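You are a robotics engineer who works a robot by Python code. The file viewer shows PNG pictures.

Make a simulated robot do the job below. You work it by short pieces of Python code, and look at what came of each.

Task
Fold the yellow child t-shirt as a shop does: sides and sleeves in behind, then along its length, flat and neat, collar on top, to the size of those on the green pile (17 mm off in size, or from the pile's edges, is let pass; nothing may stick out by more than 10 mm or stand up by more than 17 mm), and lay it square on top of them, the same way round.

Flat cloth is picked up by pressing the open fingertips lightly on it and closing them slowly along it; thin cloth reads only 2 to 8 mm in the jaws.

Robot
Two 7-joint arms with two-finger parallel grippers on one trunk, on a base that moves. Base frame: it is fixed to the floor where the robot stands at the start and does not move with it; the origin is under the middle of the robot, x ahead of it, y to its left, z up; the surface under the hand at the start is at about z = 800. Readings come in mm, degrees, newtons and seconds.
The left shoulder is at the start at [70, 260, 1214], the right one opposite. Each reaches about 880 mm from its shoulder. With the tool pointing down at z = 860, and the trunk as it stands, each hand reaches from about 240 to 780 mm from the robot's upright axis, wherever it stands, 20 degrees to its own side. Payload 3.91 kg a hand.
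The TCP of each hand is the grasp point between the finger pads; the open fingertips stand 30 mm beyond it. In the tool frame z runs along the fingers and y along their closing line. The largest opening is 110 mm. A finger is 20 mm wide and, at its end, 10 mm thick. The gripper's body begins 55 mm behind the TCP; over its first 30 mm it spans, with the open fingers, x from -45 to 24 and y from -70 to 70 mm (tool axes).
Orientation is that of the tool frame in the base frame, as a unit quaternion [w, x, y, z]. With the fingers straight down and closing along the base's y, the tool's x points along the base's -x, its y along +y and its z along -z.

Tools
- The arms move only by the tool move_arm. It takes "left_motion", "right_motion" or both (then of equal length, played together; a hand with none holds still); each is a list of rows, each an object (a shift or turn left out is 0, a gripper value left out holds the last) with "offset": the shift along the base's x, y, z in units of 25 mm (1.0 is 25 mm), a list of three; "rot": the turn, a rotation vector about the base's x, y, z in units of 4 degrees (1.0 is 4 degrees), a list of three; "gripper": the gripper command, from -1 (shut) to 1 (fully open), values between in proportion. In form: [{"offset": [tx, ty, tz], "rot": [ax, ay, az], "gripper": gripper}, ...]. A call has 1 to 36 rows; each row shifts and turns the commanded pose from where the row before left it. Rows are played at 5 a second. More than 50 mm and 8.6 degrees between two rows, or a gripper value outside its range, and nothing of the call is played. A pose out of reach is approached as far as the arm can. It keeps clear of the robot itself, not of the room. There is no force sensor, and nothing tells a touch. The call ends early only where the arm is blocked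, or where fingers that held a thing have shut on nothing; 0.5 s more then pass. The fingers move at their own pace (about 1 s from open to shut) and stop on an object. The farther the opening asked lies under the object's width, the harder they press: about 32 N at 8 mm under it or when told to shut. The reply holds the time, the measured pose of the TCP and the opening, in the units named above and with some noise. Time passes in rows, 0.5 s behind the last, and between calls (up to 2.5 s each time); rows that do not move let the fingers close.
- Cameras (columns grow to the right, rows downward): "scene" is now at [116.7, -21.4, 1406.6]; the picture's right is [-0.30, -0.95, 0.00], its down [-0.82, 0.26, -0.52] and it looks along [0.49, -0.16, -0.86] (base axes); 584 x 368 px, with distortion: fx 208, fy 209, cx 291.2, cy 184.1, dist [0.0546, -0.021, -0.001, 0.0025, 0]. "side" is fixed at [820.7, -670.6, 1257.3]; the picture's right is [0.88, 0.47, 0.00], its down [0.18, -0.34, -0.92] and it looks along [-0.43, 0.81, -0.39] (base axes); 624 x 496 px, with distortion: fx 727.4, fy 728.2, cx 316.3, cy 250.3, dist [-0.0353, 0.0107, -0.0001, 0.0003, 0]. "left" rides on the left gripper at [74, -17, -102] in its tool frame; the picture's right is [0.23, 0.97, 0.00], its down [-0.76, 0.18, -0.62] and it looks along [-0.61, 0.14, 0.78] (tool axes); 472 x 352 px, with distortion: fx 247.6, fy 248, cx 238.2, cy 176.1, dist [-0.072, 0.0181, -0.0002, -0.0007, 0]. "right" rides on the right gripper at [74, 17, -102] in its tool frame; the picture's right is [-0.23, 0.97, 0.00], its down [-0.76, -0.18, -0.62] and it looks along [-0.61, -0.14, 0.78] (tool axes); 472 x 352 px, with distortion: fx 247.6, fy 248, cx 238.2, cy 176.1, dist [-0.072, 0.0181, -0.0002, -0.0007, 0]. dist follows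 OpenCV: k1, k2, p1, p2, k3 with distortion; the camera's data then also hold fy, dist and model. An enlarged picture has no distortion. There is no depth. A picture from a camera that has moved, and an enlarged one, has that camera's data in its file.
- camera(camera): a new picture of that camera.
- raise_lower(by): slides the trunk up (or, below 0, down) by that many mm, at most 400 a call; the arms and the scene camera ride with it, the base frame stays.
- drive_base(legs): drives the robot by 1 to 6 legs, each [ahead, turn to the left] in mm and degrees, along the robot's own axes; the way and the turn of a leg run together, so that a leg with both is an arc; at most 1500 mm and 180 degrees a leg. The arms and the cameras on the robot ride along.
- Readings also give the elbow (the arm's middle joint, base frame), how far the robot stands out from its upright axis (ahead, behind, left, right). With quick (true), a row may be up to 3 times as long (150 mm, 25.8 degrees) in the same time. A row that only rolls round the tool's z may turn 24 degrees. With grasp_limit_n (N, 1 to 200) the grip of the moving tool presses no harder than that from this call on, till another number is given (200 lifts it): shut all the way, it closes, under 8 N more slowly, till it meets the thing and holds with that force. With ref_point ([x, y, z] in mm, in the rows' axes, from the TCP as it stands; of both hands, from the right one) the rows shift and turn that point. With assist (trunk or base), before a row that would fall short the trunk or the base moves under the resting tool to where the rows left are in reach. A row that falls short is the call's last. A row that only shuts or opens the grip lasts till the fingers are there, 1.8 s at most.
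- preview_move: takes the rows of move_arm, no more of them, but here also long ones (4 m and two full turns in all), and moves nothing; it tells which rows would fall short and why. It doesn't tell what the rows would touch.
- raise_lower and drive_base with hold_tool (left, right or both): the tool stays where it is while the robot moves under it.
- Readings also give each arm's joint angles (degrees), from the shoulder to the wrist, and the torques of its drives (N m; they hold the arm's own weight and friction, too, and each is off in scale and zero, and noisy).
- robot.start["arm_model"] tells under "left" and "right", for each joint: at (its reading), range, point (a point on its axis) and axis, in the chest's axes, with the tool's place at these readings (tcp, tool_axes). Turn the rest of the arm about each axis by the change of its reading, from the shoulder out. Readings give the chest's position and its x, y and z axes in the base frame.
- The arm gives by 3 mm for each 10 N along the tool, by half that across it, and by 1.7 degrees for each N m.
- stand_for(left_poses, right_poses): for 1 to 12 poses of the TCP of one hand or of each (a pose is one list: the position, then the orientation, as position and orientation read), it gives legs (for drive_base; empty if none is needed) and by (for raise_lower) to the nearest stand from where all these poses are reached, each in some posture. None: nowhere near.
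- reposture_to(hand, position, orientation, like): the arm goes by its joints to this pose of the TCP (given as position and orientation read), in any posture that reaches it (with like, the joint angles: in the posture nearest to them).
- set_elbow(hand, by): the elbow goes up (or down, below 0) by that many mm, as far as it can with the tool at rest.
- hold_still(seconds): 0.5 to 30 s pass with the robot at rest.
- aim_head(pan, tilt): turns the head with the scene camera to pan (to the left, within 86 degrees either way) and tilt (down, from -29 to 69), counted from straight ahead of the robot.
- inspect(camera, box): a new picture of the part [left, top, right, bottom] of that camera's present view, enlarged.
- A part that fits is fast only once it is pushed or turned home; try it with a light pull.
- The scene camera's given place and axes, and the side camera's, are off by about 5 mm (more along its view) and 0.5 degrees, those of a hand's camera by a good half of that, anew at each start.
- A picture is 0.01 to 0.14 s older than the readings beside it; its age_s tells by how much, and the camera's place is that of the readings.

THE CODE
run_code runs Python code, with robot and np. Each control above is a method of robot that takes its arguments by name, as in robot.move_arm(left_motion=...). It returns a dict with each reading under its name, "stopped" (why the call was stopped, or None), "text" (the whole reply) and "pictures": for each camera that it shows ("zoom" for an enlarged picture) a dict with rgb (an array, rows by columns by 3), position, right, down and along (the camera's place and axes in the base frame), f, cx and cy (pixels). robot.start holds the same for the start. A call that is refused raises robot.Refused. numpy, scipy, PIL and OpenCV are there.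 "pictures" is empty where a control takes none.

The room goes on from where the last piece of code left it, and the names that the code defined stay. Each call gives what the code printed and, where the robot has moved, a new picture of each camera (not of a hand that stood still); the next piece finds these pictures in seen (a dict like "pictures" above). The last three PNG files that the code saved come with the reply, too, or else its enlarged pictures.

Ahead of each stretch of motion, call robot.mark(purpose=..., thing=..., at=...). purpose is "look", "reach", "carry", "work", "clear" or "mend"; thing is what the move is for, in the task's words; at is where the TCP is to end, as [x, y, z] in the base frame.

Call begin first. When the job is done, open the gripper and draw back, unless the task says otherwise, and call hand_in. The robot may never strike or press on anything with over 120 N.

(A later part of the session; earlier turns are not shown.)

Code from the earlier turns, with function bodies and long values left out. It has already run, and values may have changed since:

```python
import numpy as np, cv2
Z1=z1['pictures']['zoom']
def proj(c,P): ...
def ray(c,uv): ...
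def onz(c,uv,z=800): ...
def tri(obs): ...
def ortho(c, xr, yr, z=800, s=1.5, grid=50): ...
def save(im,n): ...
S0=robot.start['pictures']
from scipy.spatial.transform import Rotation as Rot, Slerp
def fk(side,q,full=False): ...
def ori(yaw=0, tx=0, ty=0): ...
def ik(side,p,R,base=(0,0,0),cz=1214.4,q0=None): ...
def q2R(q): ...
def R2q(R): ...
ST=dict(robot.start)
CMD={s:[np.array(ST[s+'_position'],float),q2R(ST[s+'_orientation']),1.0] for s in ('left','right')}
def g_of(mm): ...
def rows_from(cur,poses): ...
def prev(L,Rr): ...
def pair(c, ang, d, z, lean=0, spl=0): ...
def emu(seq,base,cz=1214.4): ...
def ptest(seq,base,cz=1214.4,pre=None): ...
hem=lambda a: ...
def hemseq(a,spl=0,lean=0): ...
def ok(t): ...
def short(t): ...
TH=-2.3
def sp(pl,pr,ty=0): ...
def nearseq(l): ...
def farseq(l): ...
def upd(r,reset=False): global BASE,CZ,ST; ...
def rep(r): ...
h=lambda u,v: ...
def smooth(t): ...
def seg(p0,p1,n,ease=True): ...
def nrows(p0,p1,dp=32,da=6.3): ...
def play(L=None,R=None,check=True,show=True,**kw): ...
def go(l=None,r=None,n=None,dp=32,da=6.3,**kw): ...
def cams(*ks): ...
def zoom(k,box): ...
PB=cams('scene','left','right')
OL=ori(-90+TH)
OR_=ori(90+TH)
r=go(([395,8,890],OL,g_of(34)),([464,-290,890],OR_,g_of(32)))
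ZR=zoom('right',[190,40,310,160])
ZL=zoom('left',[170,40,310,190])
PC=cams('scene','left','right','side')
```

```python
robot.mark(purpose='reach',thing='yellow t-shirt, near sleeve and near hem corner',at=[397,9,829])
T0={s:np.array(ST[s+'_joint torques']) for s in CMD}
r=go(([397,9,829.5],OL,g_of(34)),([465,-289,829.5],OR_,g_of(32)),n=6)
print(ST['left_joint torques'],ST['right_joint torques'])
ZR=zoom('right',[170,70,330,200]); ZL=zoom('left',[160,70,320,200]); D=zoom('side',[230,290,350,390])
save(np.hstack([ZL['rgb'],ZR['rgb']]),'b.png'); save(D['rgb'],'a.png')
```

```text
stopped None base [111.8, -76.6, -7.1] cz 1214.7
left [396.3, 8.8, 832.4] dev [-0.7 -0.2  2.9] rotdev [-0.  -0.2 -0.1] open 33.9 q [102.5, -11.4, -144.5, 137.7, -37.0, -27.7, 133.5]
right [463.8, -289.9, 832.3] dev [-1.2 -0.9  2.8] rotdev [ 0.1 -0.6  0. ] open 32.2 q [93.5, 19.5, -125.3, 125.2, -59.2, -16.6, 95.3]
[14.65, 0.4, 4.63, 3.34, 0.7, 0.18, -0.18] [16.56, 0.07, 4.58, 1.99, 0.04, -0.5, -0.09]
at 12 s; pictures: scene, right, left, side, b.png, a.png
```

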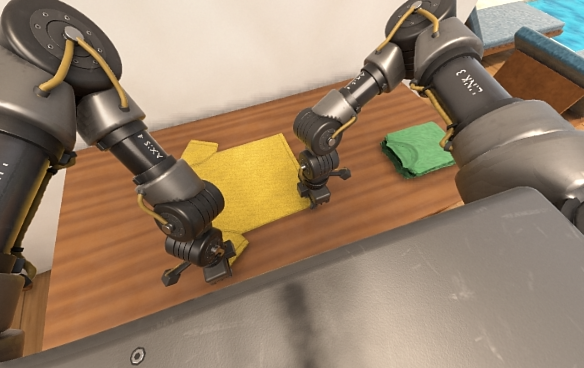

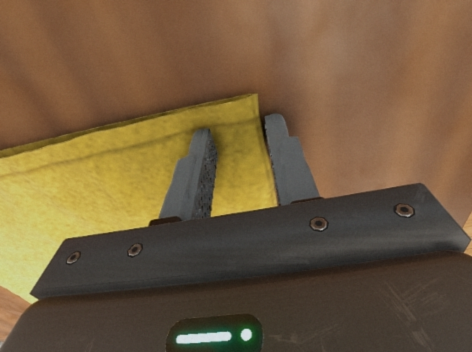

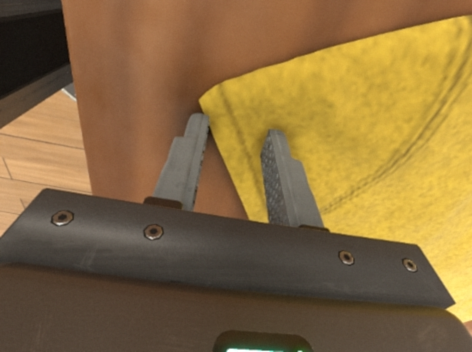

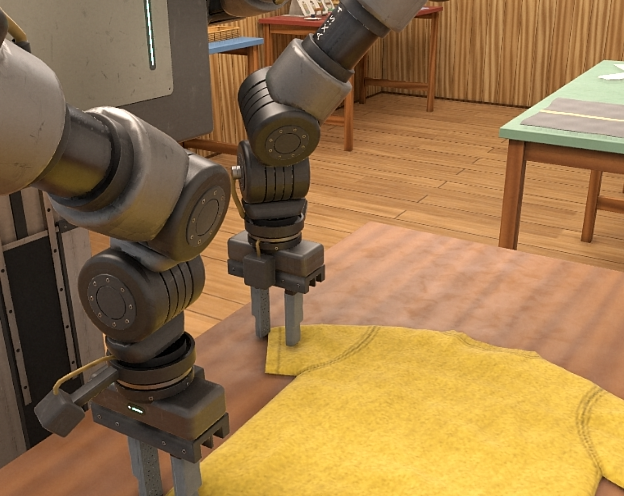

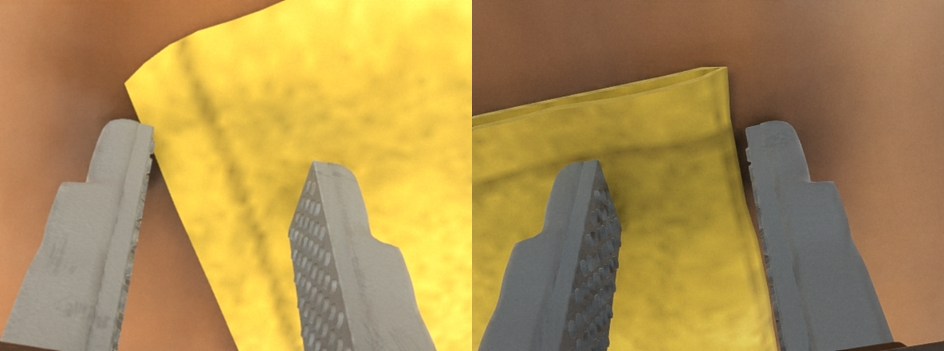

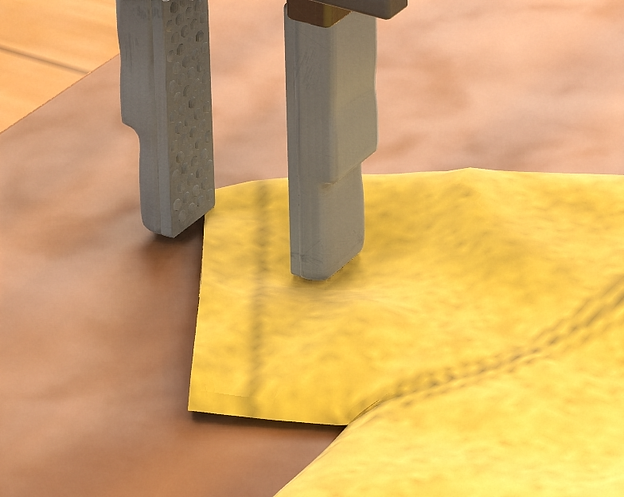

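```python
robot.mark(purpose='reach',thing='yellow t-shirt, pinch near sleeve and hem corner',at=[410,9,831])
EV=np.array([np.cos(np.radians(TH)),np.sin(np.radians(TH)),0]); EU=np.array([-EV[1],EV[0],0])
def pinch(s,shift,z,o0,n=8):
    P,Q,_=CMD[s]; out=[]
    for i in range(1,n+1):
        p=P+np.array(shift)*i/n; p[2]=z
        out.append((p,Q,g_of(o0*(1-i/n))))
    return out+[out[-1]]*2
r=play(pinch('left',EV*13,831.3,34),pinch('right',EV*13,831.3,32))
ZR=zoom('right',[170,70,330,200]); ZL=zoom('left',[160,70,320,200]); D=zoom('side',[230,290,350,390])
save(np.hstack([ZL['rgb'],ZR['rgb']]),'b.png'); save(D['rgb'],'a.png')
```

```text
stopped None base [111.8, -76.6, -7.0] cz 1217.3
left [409.5, 7.8, 832.7] dev [-0.5 -0.7  1.4] rotdev [0.1 0.1 0. ] open 3.1 q [95.4, -1.2, -133.2, 135.9, -53.2, -24.9, 131.4]
right [476.7, -290.2, 832.7] dev [-1.3 -0.7  1.4] rotdev [0.2 0.1 0. ] open 3.8 q [93.4, 19.8, -125.0, 122.2, -58.6, -14.3, 92.3]
at 14 s; pictures: scene, right, left, side, b.png, a.png
```

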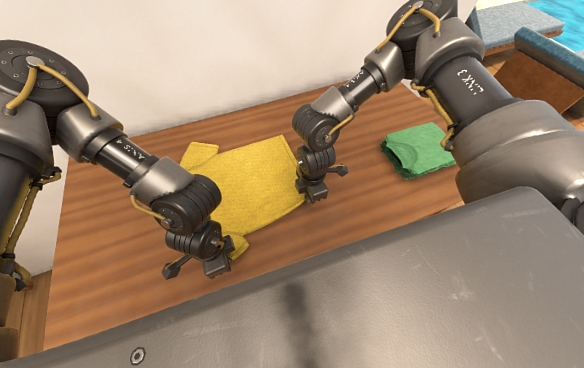

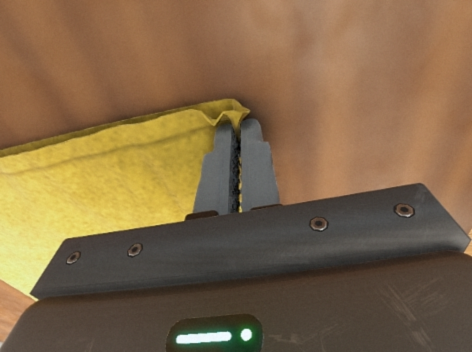

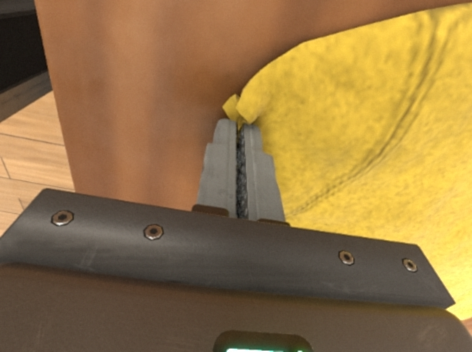

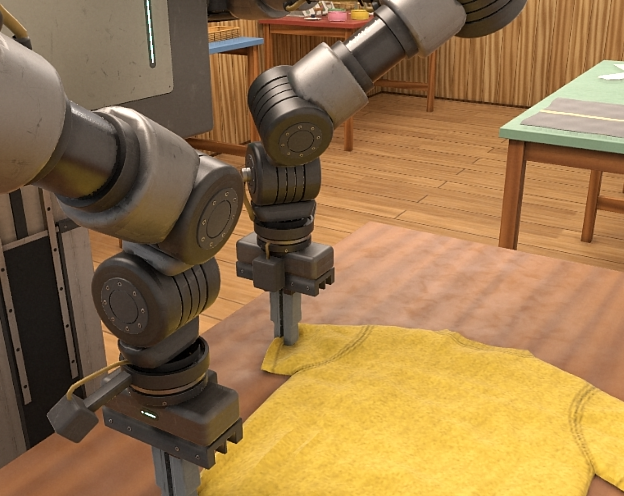

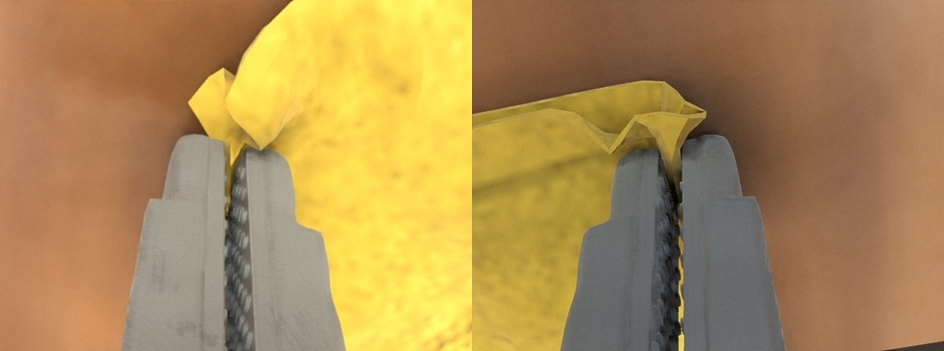

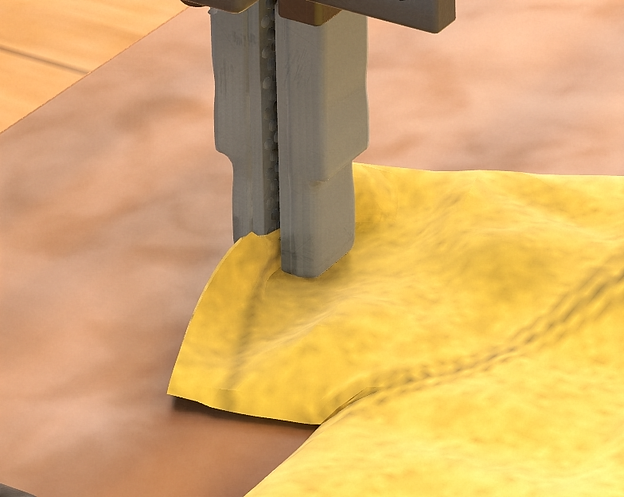

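```python
def tip2tcp(tip,Q): return np.array(tip,float)-Q.apply([0,0,30])
def tipof(s): return CMD[s][0]+CMD[s][1].apply([0,0,30])
def arc(t0,t1,Q0,axis,lean,hf,phis,g=-1):
    out=[]; t0=np.array(t0,float);t1=np.array(t1,float); rad=np.linalg.norm((t1-t0)[:2])/2
    for ph in phis:
        s=(1-np.cos(np.radians(ph)))/2
        p=t0+(t1-t0)*s; p[2]+=hf*rad*np.sin(np.radians(ph))
        Q=Rot.from_rotvec(axis*np.radians(lean*ph/180))*Q0
        out.append((tip2tcp(p,Q),Q,g))
    return out
tL0=tipof('left');tR0=tipof('right')
tL1=tL0+EV*(664-410); tL1[2]=818; tR1=tR0+EV*(574-478); tR1[2]=816
print(tL0,tL1,tR0,tR1)
phis=np.linspace(0,180,21)[1:]
AL=arc(tL0,tL1,OL,EU,25,0.85,phis);AR=arc(tR0,tR1,OR_,EU,25,0.8,phis)
print(robot.preview_move(left_motion=rows_from(CMD['left'],AL),right_motion=rows_from(CMD['right'],AR))['text'])
robot.mark(purpose='work',thing='fold near side and sleeve of the yellow t-shirt in',at=[float(v) for v in AL[-1][0]])
r=play(AL[:11],AR[:11])
```

```text
[409.98952714   8.4782867  801.3       ] [663.7849035   -1.71518861 818.        ] [ 477.98952714 -289.5217133   801.3       ] [ 573.91218907 -293.37436539  816.        ]
every row is in reach
stopped None base [111.8, -76.6, -7.0] cz 1215.1
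left [563.9, 1.9, 946.6] dev [ 0.  -0.4 -0.1] rotdev [ 0.1 -0.   0.2] open 3.1 q [110.0, 15.3, -123.6, 109.6, -55.9, 22.9, 96.7]
right [540.2, -292.8, 876.8] dev [-0.4 -0.8 -0.1] rotdev [0.1 0.1 0. ] open 3.5 q [98.8, 17.7, -122.0, 102.7, -62.5, 15.5, 77.9]
at 17 s; pictures: scene, right, left, side
```

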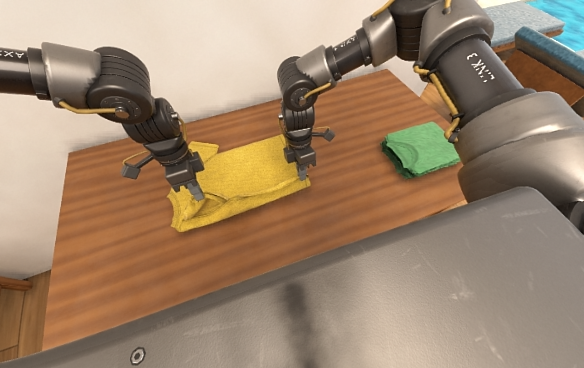

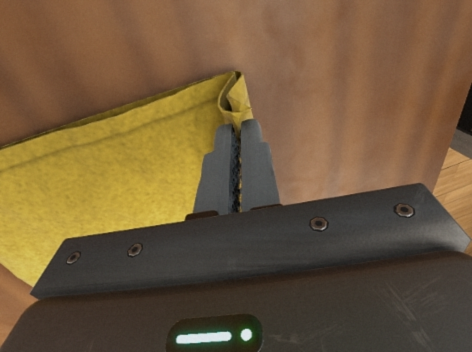

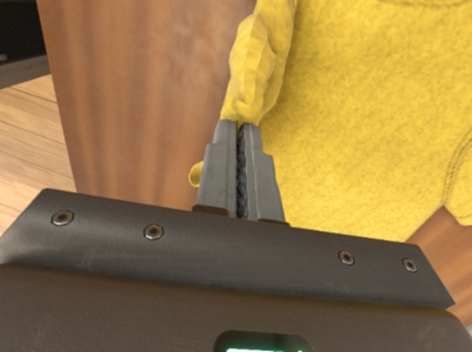

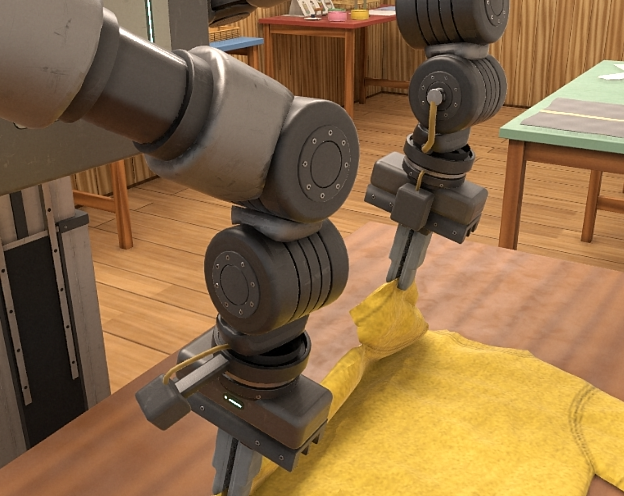

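```python
Z=zoom('scene',[150,125,330,245]); D=zoom('side',[290,240,520,450]); ZR=zoom('right',[170,50,330,180])
save(Z['rgb'],'a.png');save(D['rgb'],'b.png');save(ZR['rgb'],'c.png')
```

```text
at 17 s; pictures: a.png, b.png, c.png
```

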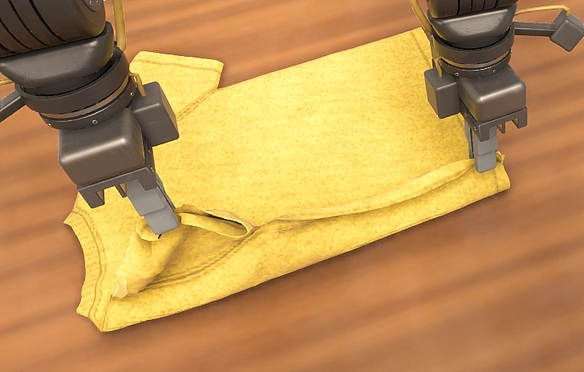

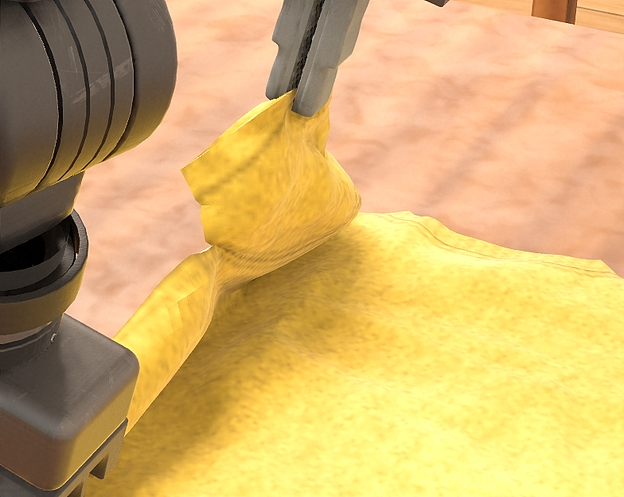

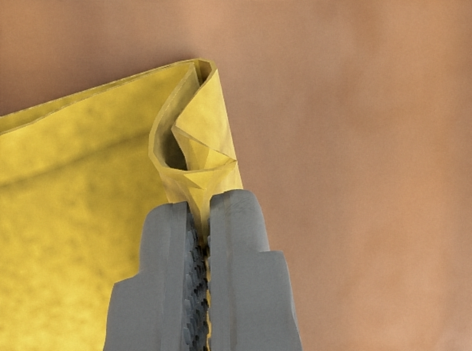

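```python
r=play(AL[11:],AR[11:])
Z=zoom('scene',[150,125,330,245]); D=zoom('side',[330,270,600,490]); ZR=zoom('right',[150,30,330,180]); ZL=zoom('left',[120,0,340,190])
save(Z['rgb'],'a.png');save(D['rgb'],'b.png');save(np.hstack([ZL['rgb'],ZR['rgb']]),'c.png')
```

```text
stopped None base [111.8, -76.6, -7.1] cz 1213.8
left [676.1, -3.2, 845.4] dev [-0.4 -1.   0.2] rotdev [0.2 0.  0.1] open 3.1 q [91.7, 0.1, -134.9, 55.0, -65.3, 47.9, 59.8]
right [586.1, -294.8, 843.0] dev [-0.5 -0.9 -0.2] rotdev [ 0.2 -0.1  0. ] open 3.5 q [94.1, 7.5, -130.0, 75.5, -64.2, 35.6, 61.1]
at 20 s; pictures: scene, right, left, side, a.png, b.png, c.png
```

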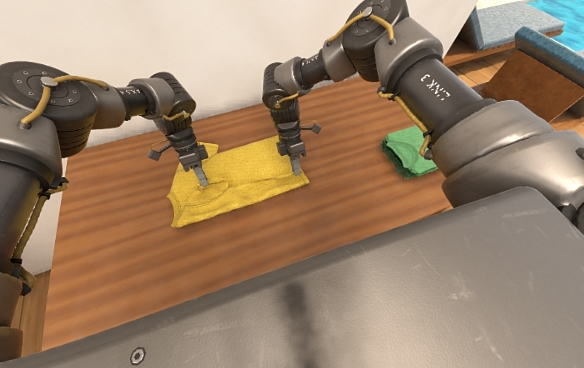

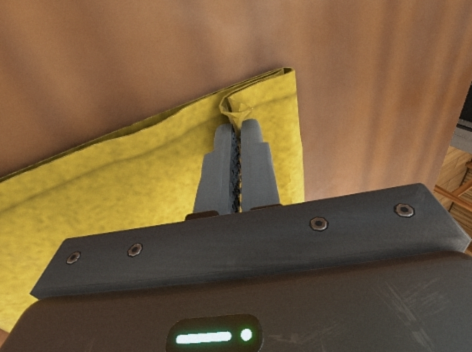

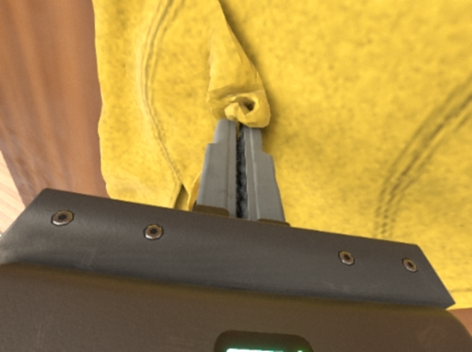

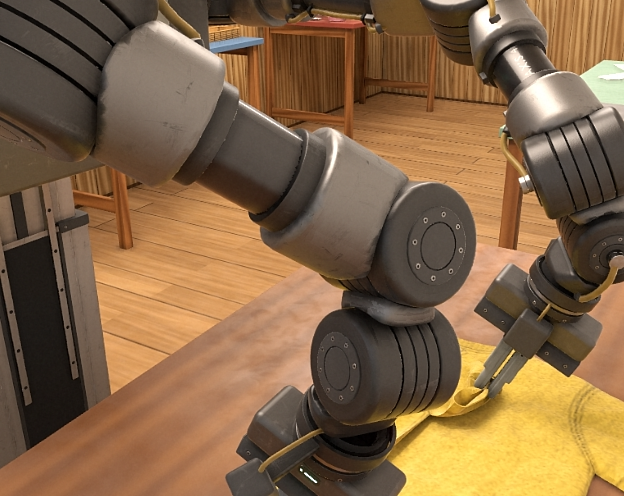

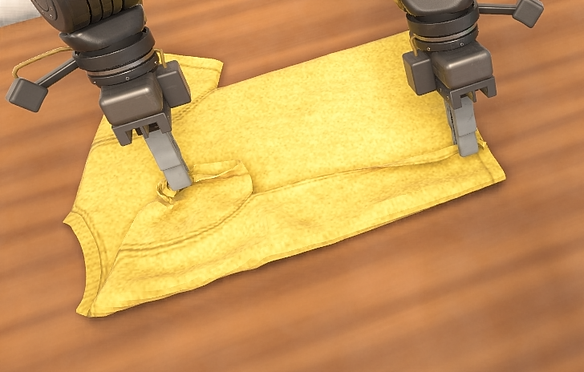

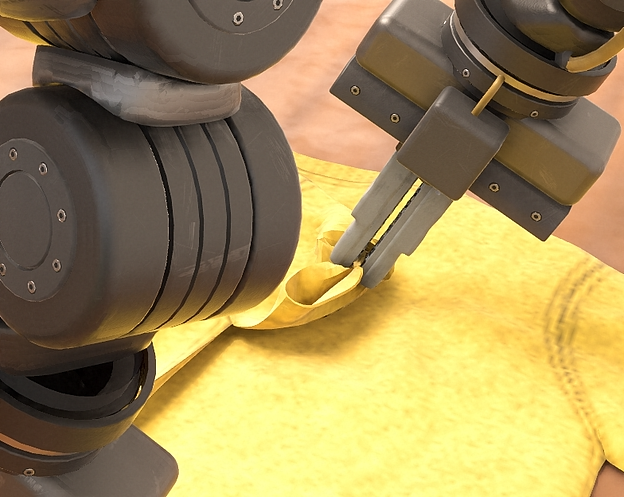

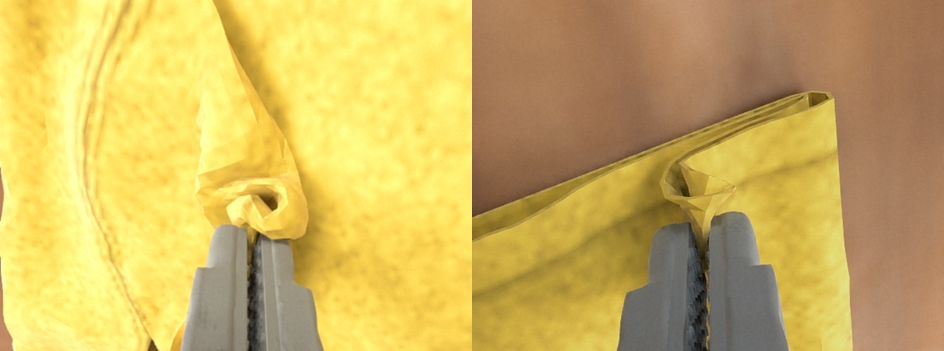

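```python
P=cams('left','right','scene')
def mark_line(im,xr,yr,s,p0,p1,col=(255,0,0)):
    f=lambda p:(int(round((yr[1]-p[1])*s)),int(round((xr[1]-p[0])*s)))
    cv2.line(im,f(p0),f(p1),col,1); return im
C0=np.array([614.8,-321,0]);C1=np.array([634,122,0])
def view(c,xr,yr,z=805,s=2,hw=90,grid=20):
    im=ortho(c,xr,yr,z=z,s=s,grid=grid)
    for k in (-hw,hw): mark_line(im,xr,yr,s,C0+EV*k,C1+EV*k)
    return im
save(view(Z,(480,820),(-360,160)),'a.png')
save(np.hstack([view(P['left'],(480,760),(-120,150)),view(P['right'],(480,760),(-360,-110))]),'b.png')
```

```text
at 20 s; pictures: a.png, b.png
```

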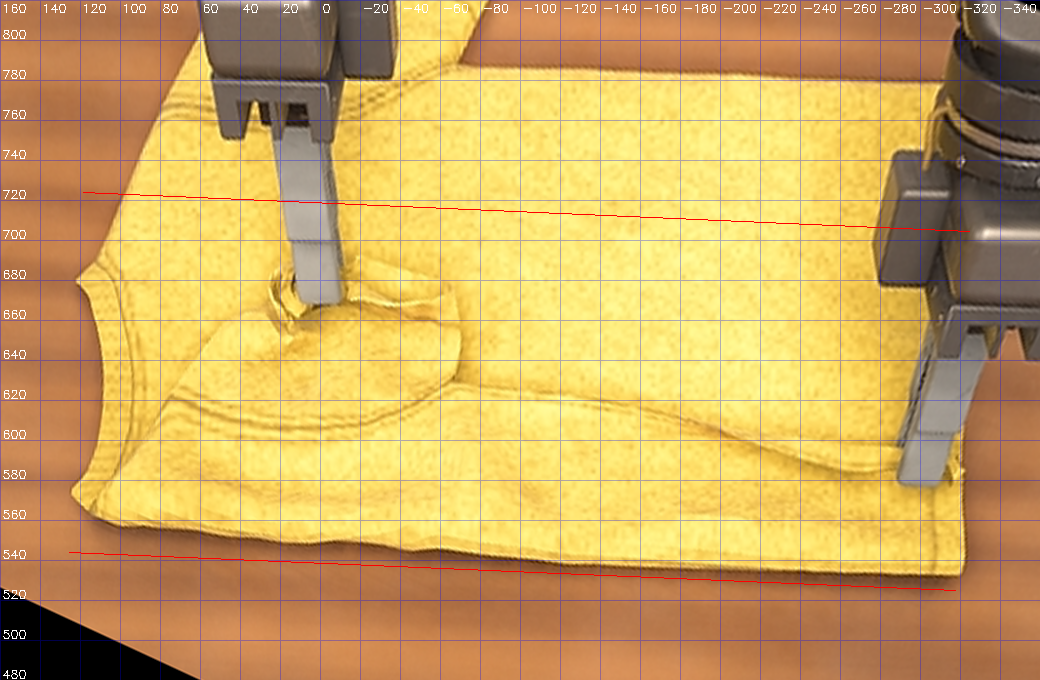

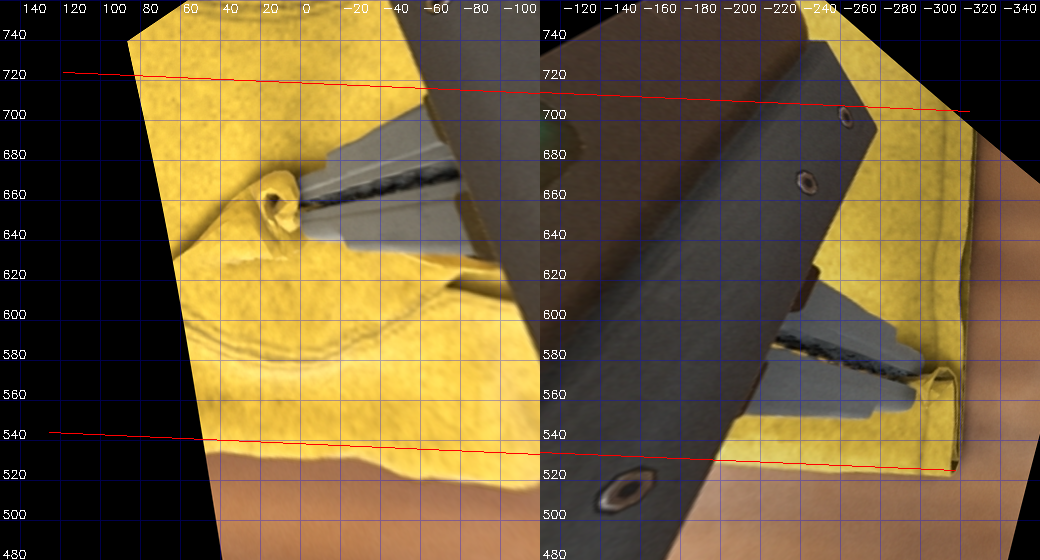

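```python
save(np.vstack([view(PB['scene'],(480,900),(-360,160),s=1.5),view(P['scene'],(480,900),(-360,160),s=1.5)]),'a.png')
save(np.hstack([view(PC['side'],(480,860),(-150,160),s=1.7),view(cams('side')['side'],(480,860),(-150,160),s=1.7)]),'b.png')
```

```text
at 20 s; pictures: a.png, b.png
```

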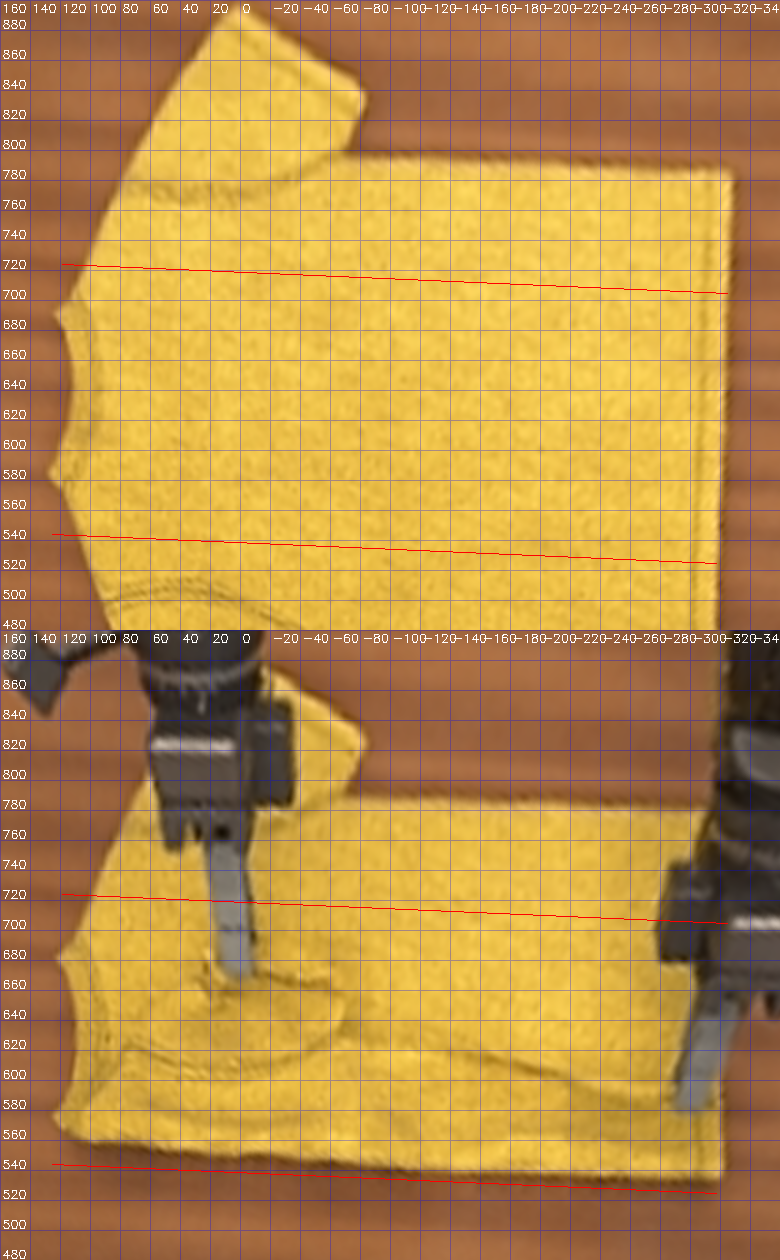

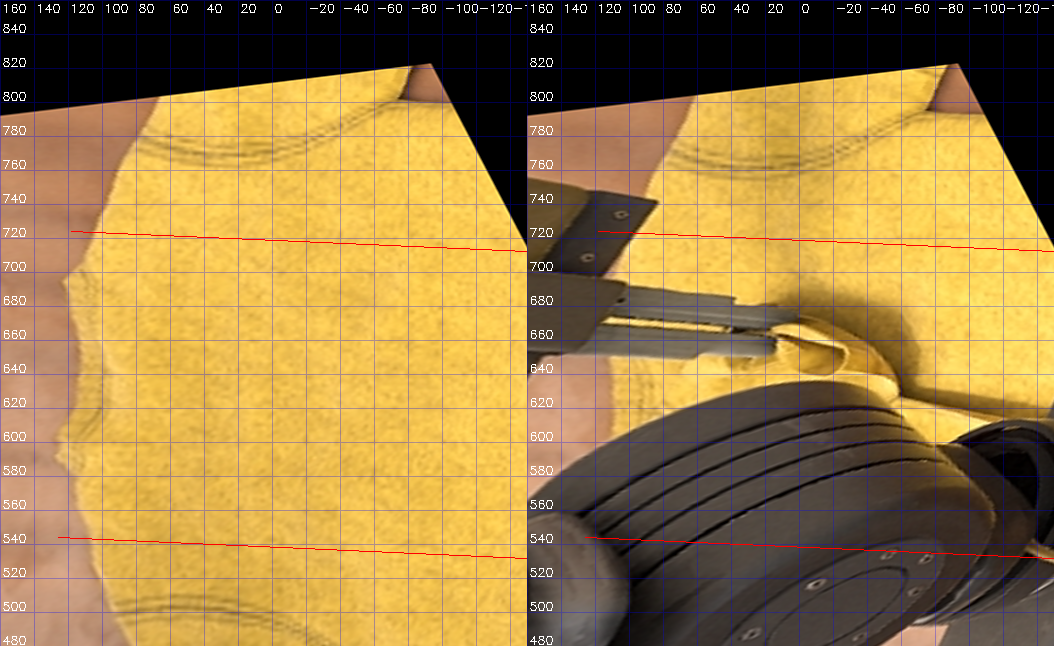

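```python
from scipy.interpolate import PchipInterpolator
def spline(s,keys,Q0,axis,n,g=-1):
    # keys: list of (tip xyz, lean deg); first key is the present state
    K=np.array([list(k[0])+[k[1]] for k in keys],float)
    t=np.linspace(0,1,len(K)); f=PchipInterpolator(t,K,axis=0); out=[]
    for i in range(1,n+1):
        k=f(i/n); Q=Rot.from_rotvec(np.array(axis)*np.radians(k[3]))*Q0
        out.append((tip2tcp(k[:3],Q),Q,g))
    return out
robot.mark(purpose='mend',thing='near fold of the yellow t-shirt, too deep: roll it back',at=[470,4,890])
L=spline('left',[(tipof('left'),25),((610,0,878),18),((550,2,922),8),((505,3,893),0),((470,4,858),0)],OL,EU,14)
R=spline('right',[(tipof('right'),25),((552,-293,835),18),((528,-292,845),8),((514,-292,835),0),((506,-291,826),0)],OR_,EU,14)
r=play(L,R)
Z=zoom('scene',[150,125,340,265]); D=zoom('side',[260,250,560,490])
save(Z['rgb'],'a.png');save(D['rgb'],'b.png');save(view(Z,(420,820),(-360,160)),'c.png')
```

```text
stopped None base [111.8, -76.6, -7.1] cz 1214.4
left [469.8, 3.7, 888.7] dev [-0.2 -0.3  0.7] rotdev [-0.1 -0.1  0. ] open 2.8 q [96.8, 12.4, -114.9, 133.2, -68.1, -10.8, 122.1]
right [504.7, -291.7, 855.7] dev [-1.3 -0.7 -0.3] rotdev [0.  0.2 0. ] open 3.5 q [96.9, 20.4, -122.8, 119.5, -60.1, -8.5, 90.0]
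at 23 s; pictures: scene, right, left, side, a.png, b.png, c.png
```

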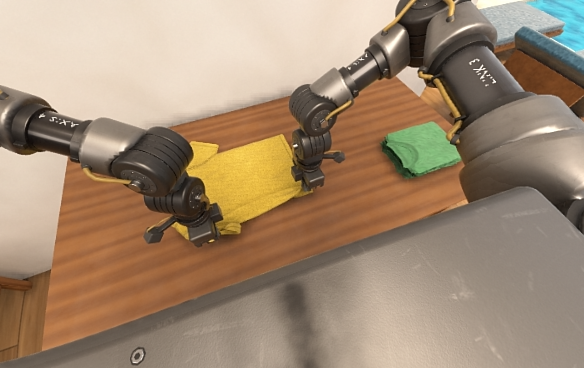

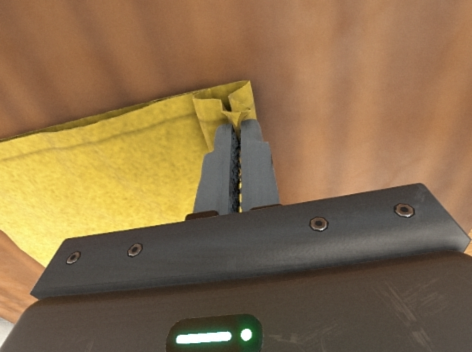

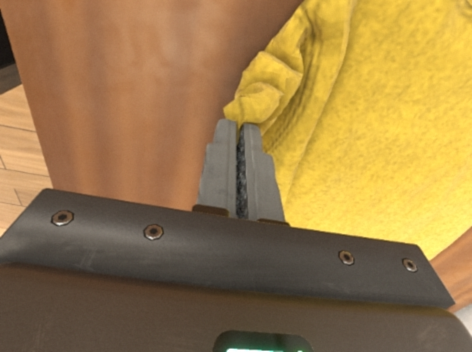

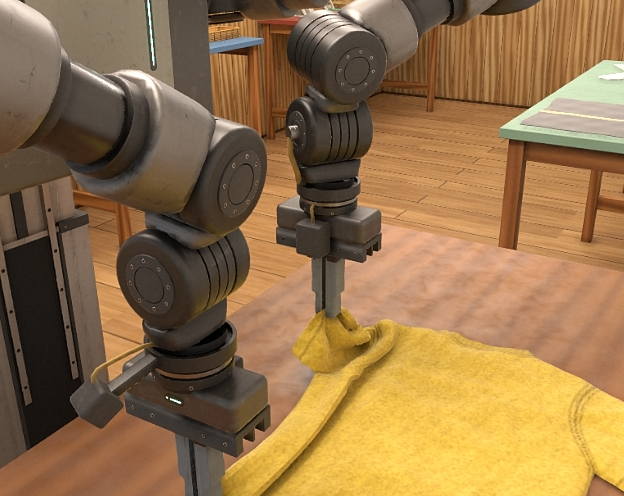

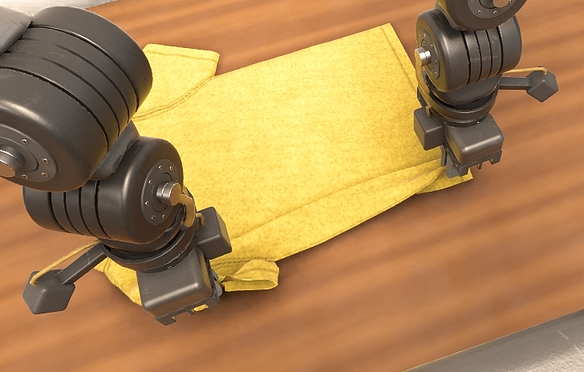

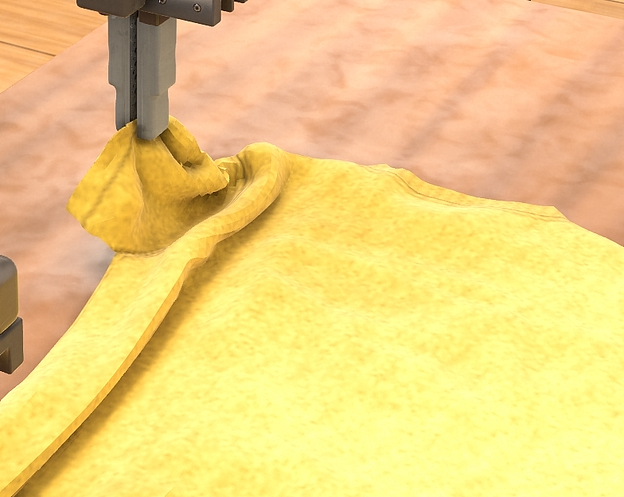

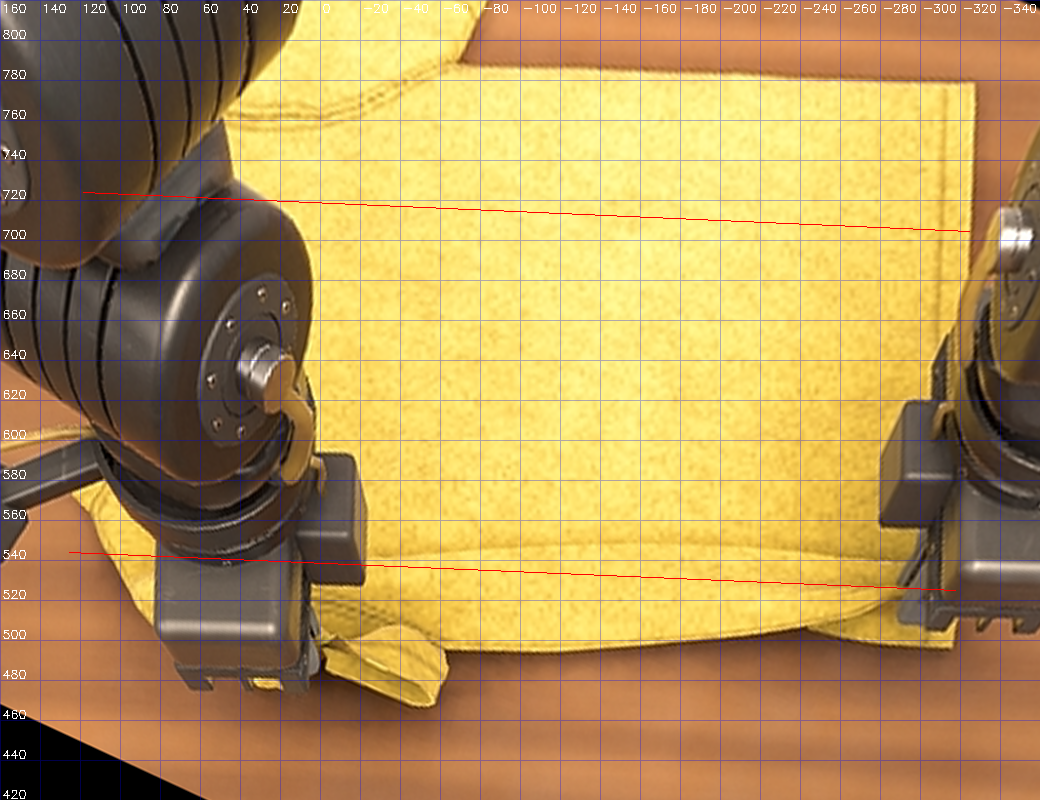

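```python
robot.mark(purpose='work',thing='fold near side and sleeve of the yellow t-shirt in',at=[640,1,848])
L=spline('left',[(tipof('left'),0),((505,4,886),3),((548,3,903),12),((598,2,868),22),((626,1,824),30)],OL,EU,14)
R=spline('right',[(tipof('right'),0),((516,-292,836),3),((532,-293,843),12),((552,-294,834),22),((564,-294,818),30)],OR_,EU,14)
r=play(L,R)
Z=zoom('scene',[150,125,340,265]); P=cams('left','right','scene')
save(Z['rgb'],'a.png');save(view(Z,(480,820),(-360,160)),'b.png')
save(np.hstack([view(P['left'],(480,760),(-120,150)),view(P['right'],(480,760),(-360,-110))]),'c.png')
```

```text
stopped None base [111.8, -76.6, -7.1] cz 1214.5
left [641.2, 0.5, 851.1] dev [0.2 0.1 1.1] rotdev [-0.1 -0.3 -0. ] open 2.8 q [91.3, 3.5, -129.1, 61.9, -69.8, 45.5, 60.5]
right [577.9, -295.0, 842.9] dev [-1.1 -0.4 -1.1] rotdev [ 0.1 -0.2  0.1] open 3.5 q [92.9, 5.5, -131.6, 71.5, -67.0, 41.4, 57.4]
at 27 s; pictures: scene, right, left, side, a.png, b.png, c.png
```

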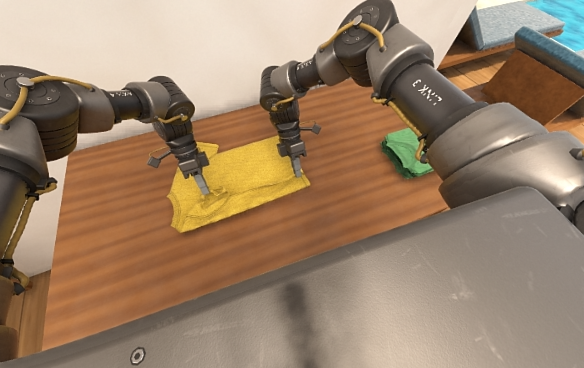

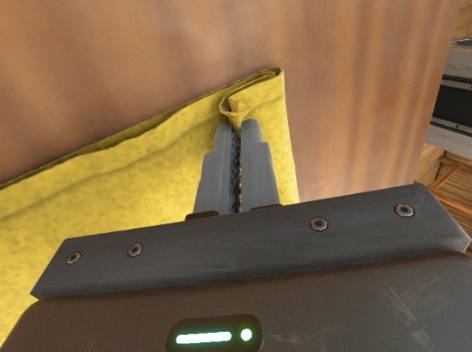

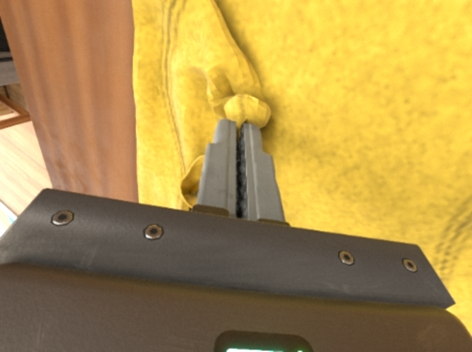

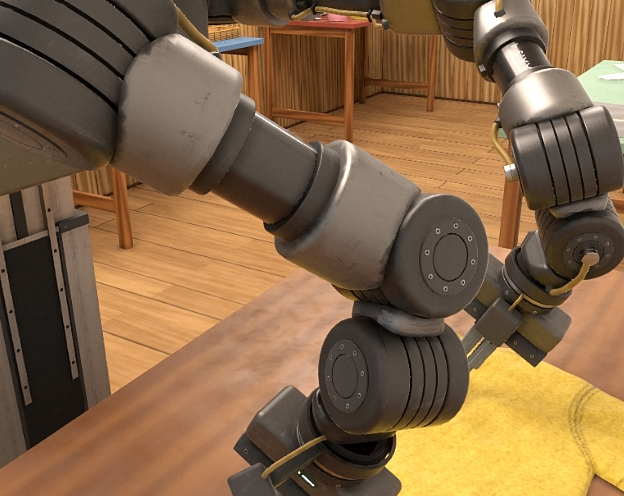

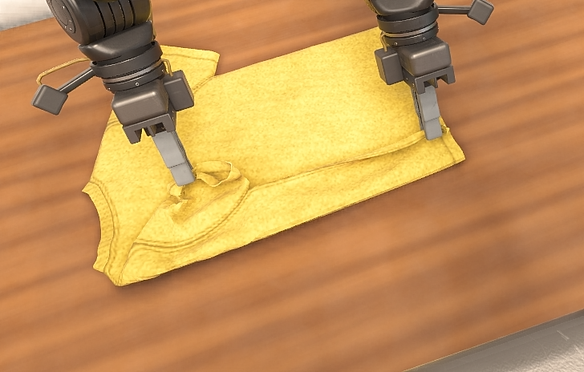

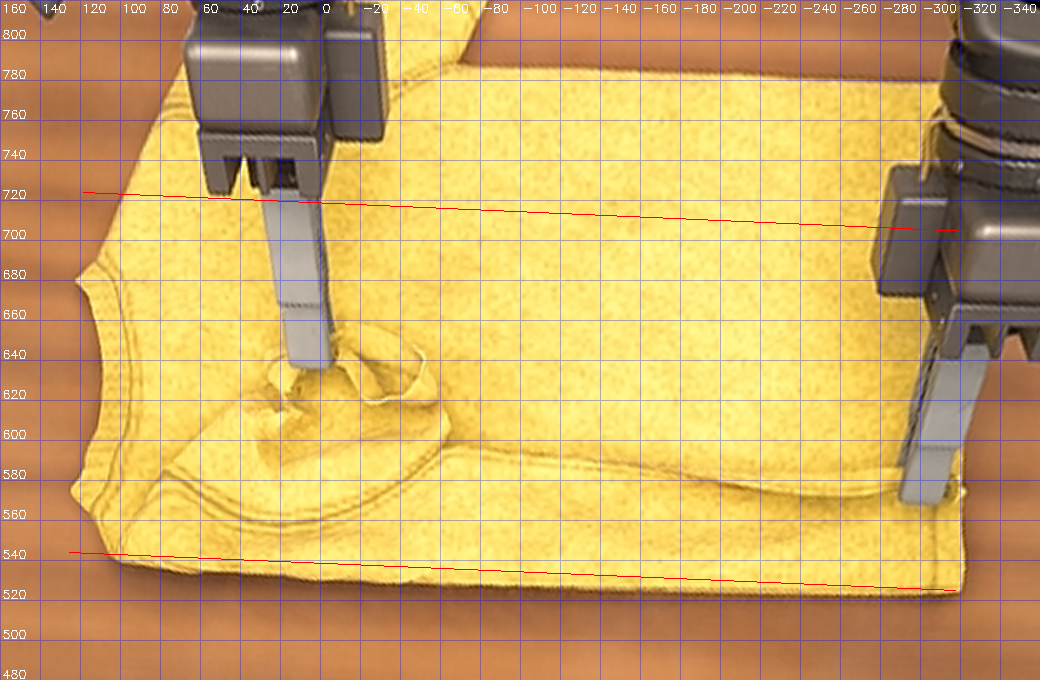

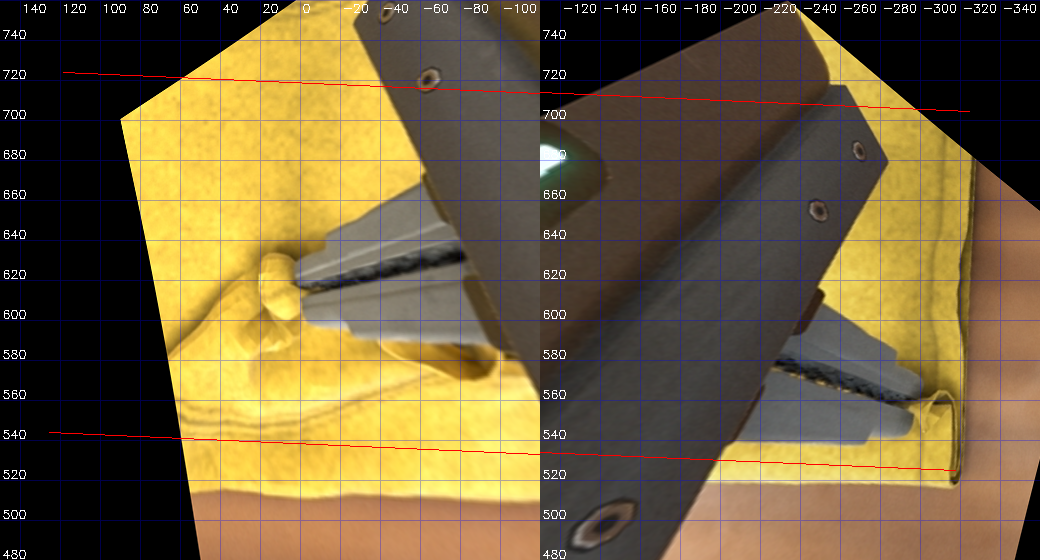

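```python
def keyp(s,keys,Q0,axis,n):
    K=np.array([list(k[0])+[k[1],k[2]] for k in keys],float)
    t=np.linspace(0,1,len(K)); f=PchipInterpolator(t,K,axis=0); out=[]
    for i in range(1,n+1):
        k=f(i/n); Q=Rot.from_rotvec(np.array(axis)*np.radians(k[3]))*Q0
        out.append((tip2tcp(k[:3],Q),Q,g_of(k[4])))
    return out
L=keyp('left',[(tipof('left'),30,0),((636,1,821),30,0)],OL,EU,3)
R=keyp('right',[(tipof('right'),30,0),((569,-294,817),30,0)],OR_,EU,3)
play(L,R,show=False)
robot.mark(purpose='clear',thing='near flap of the yellow t-shirt: let go',at=[660,1,852])
L=keyp('left',[(tipof('left'),30,3),((652,1,824),18,36)],OL,EU,5)
R=keyp('right',[(tipof('right'),30,3),((585,-294,821),18,36)],OR_,EU,5)
r=play(L,R)
Z=zoom('scene',[150,125,330,245]); ZR=zoom('right',[150,30,330,180]); ZL=zoom('left',[120,0,340,190])
save(Z['rgb'],'a.png');save(np.hstack([ZL['rgb'],ZR['rgb']]),'c.png')
```

```text
stopped None base [111.8, -76.6, -7.1] cz 1215.4
left [660.7, -0.1, 853.4] dev [-0.6 -0.7  0.9] rotdev [-0.1  0.2  0. ] open 35.3 q [93.6, 8.1, -125.0, 71.6, -64.4, 30.8, 68.6]
right [593.1, -294.8, 849.7] dev [-1.2 -0.4  0.2] rotdev [-0.1 -0.   0. ] open 36.0 q [95.1, 10.7, -126.4, 81.6, -63.1, 26.3, 65.1]
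at 29 s; pictures: scene, right, left, side, a.png, c.png
```

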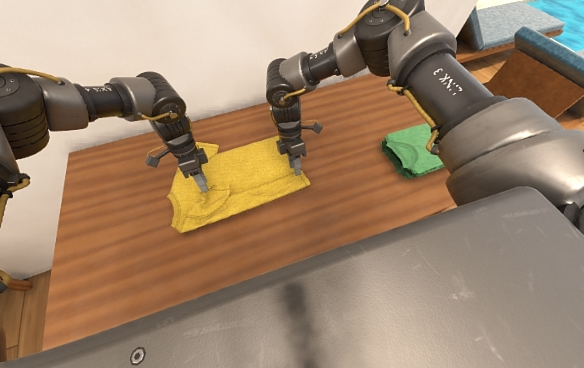

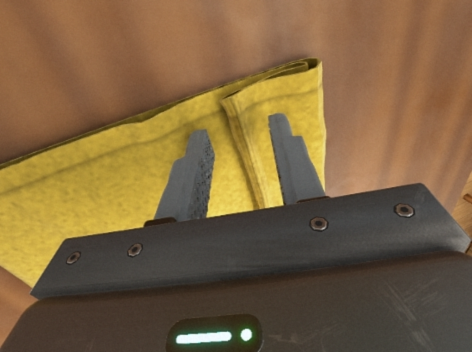

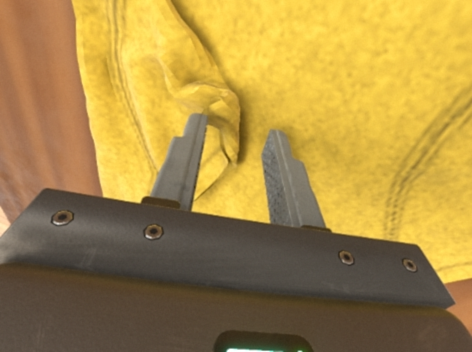

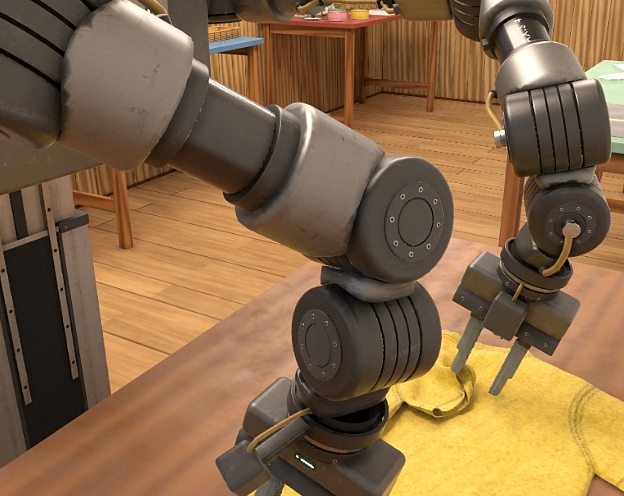

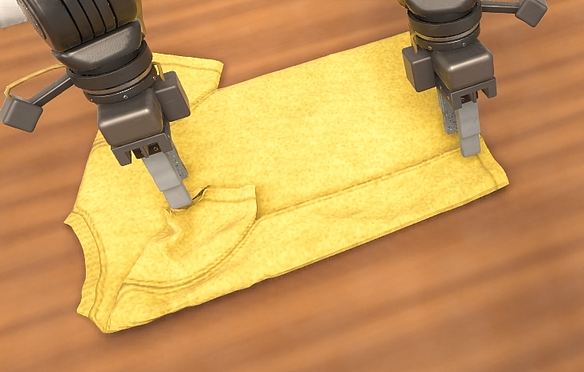

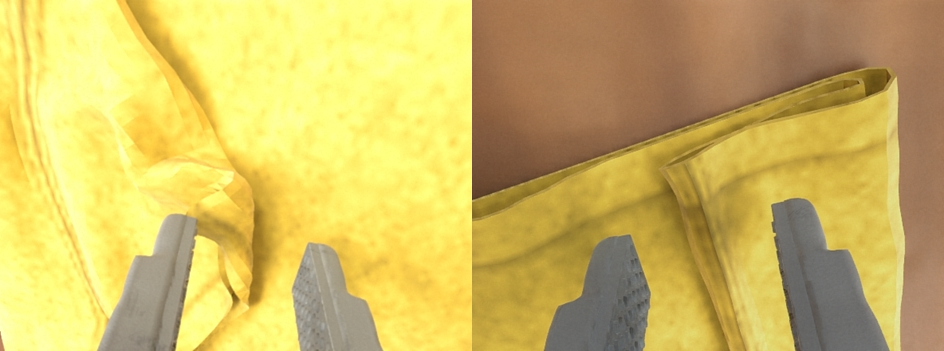

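```python
D=zoom('side',[400,330,520,430]); Z=zoom('scene',[175,170,245,230])
save(D['rgb'],'a.png');save(Z['rgb'],'b.png')
```

```text
at 29 s; pictures: a.png, b.png
```

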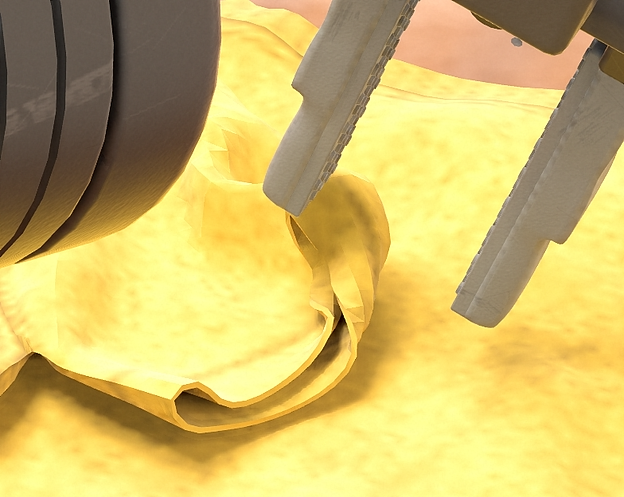

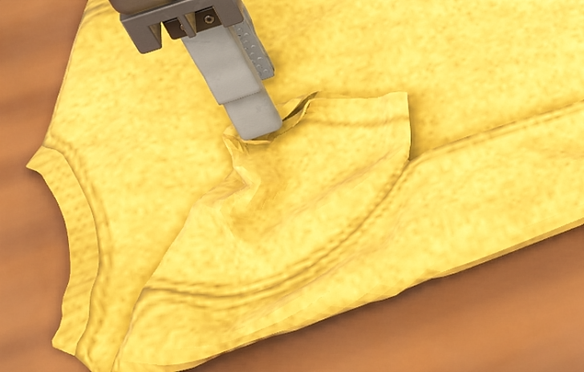

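```python
ZL=zoom('left',[160,60,280,170]); save(ZL['rgb'],'c.png')
save(np.hstack([ortho(ZL,(580,700),(-50,70),z=822,s=4.5,grid=10),ortho(Z,(580,700),(-50,70),z=822,s=4.5,grid=10)]),'a.png')
Pp,Qq=CMD['left'][:2]
print([np.round(Pp+Qq.apply([0,y,30]),1) for y in (-28,-18,18,28)])
print(onz(D,(290,215),826),onz(D,(385,240),815),onz(D,(325,315),815))
```

```text
[array([625.4,   2.1, 832.7]), array([634.9,   1.7, 829.6]), array([6.691e+02, 3.000e-01, 8.184e+02]), array([ 6.786e+02, -1.000e-01,  8.153e+02])]
[635.58055986  -2.60910946 826.        ] [652.80543327  14.55628129 815.        ] [650.02049574 -20.21169087 815.        ]
at 29 s; pictures: c.png, a.png
```

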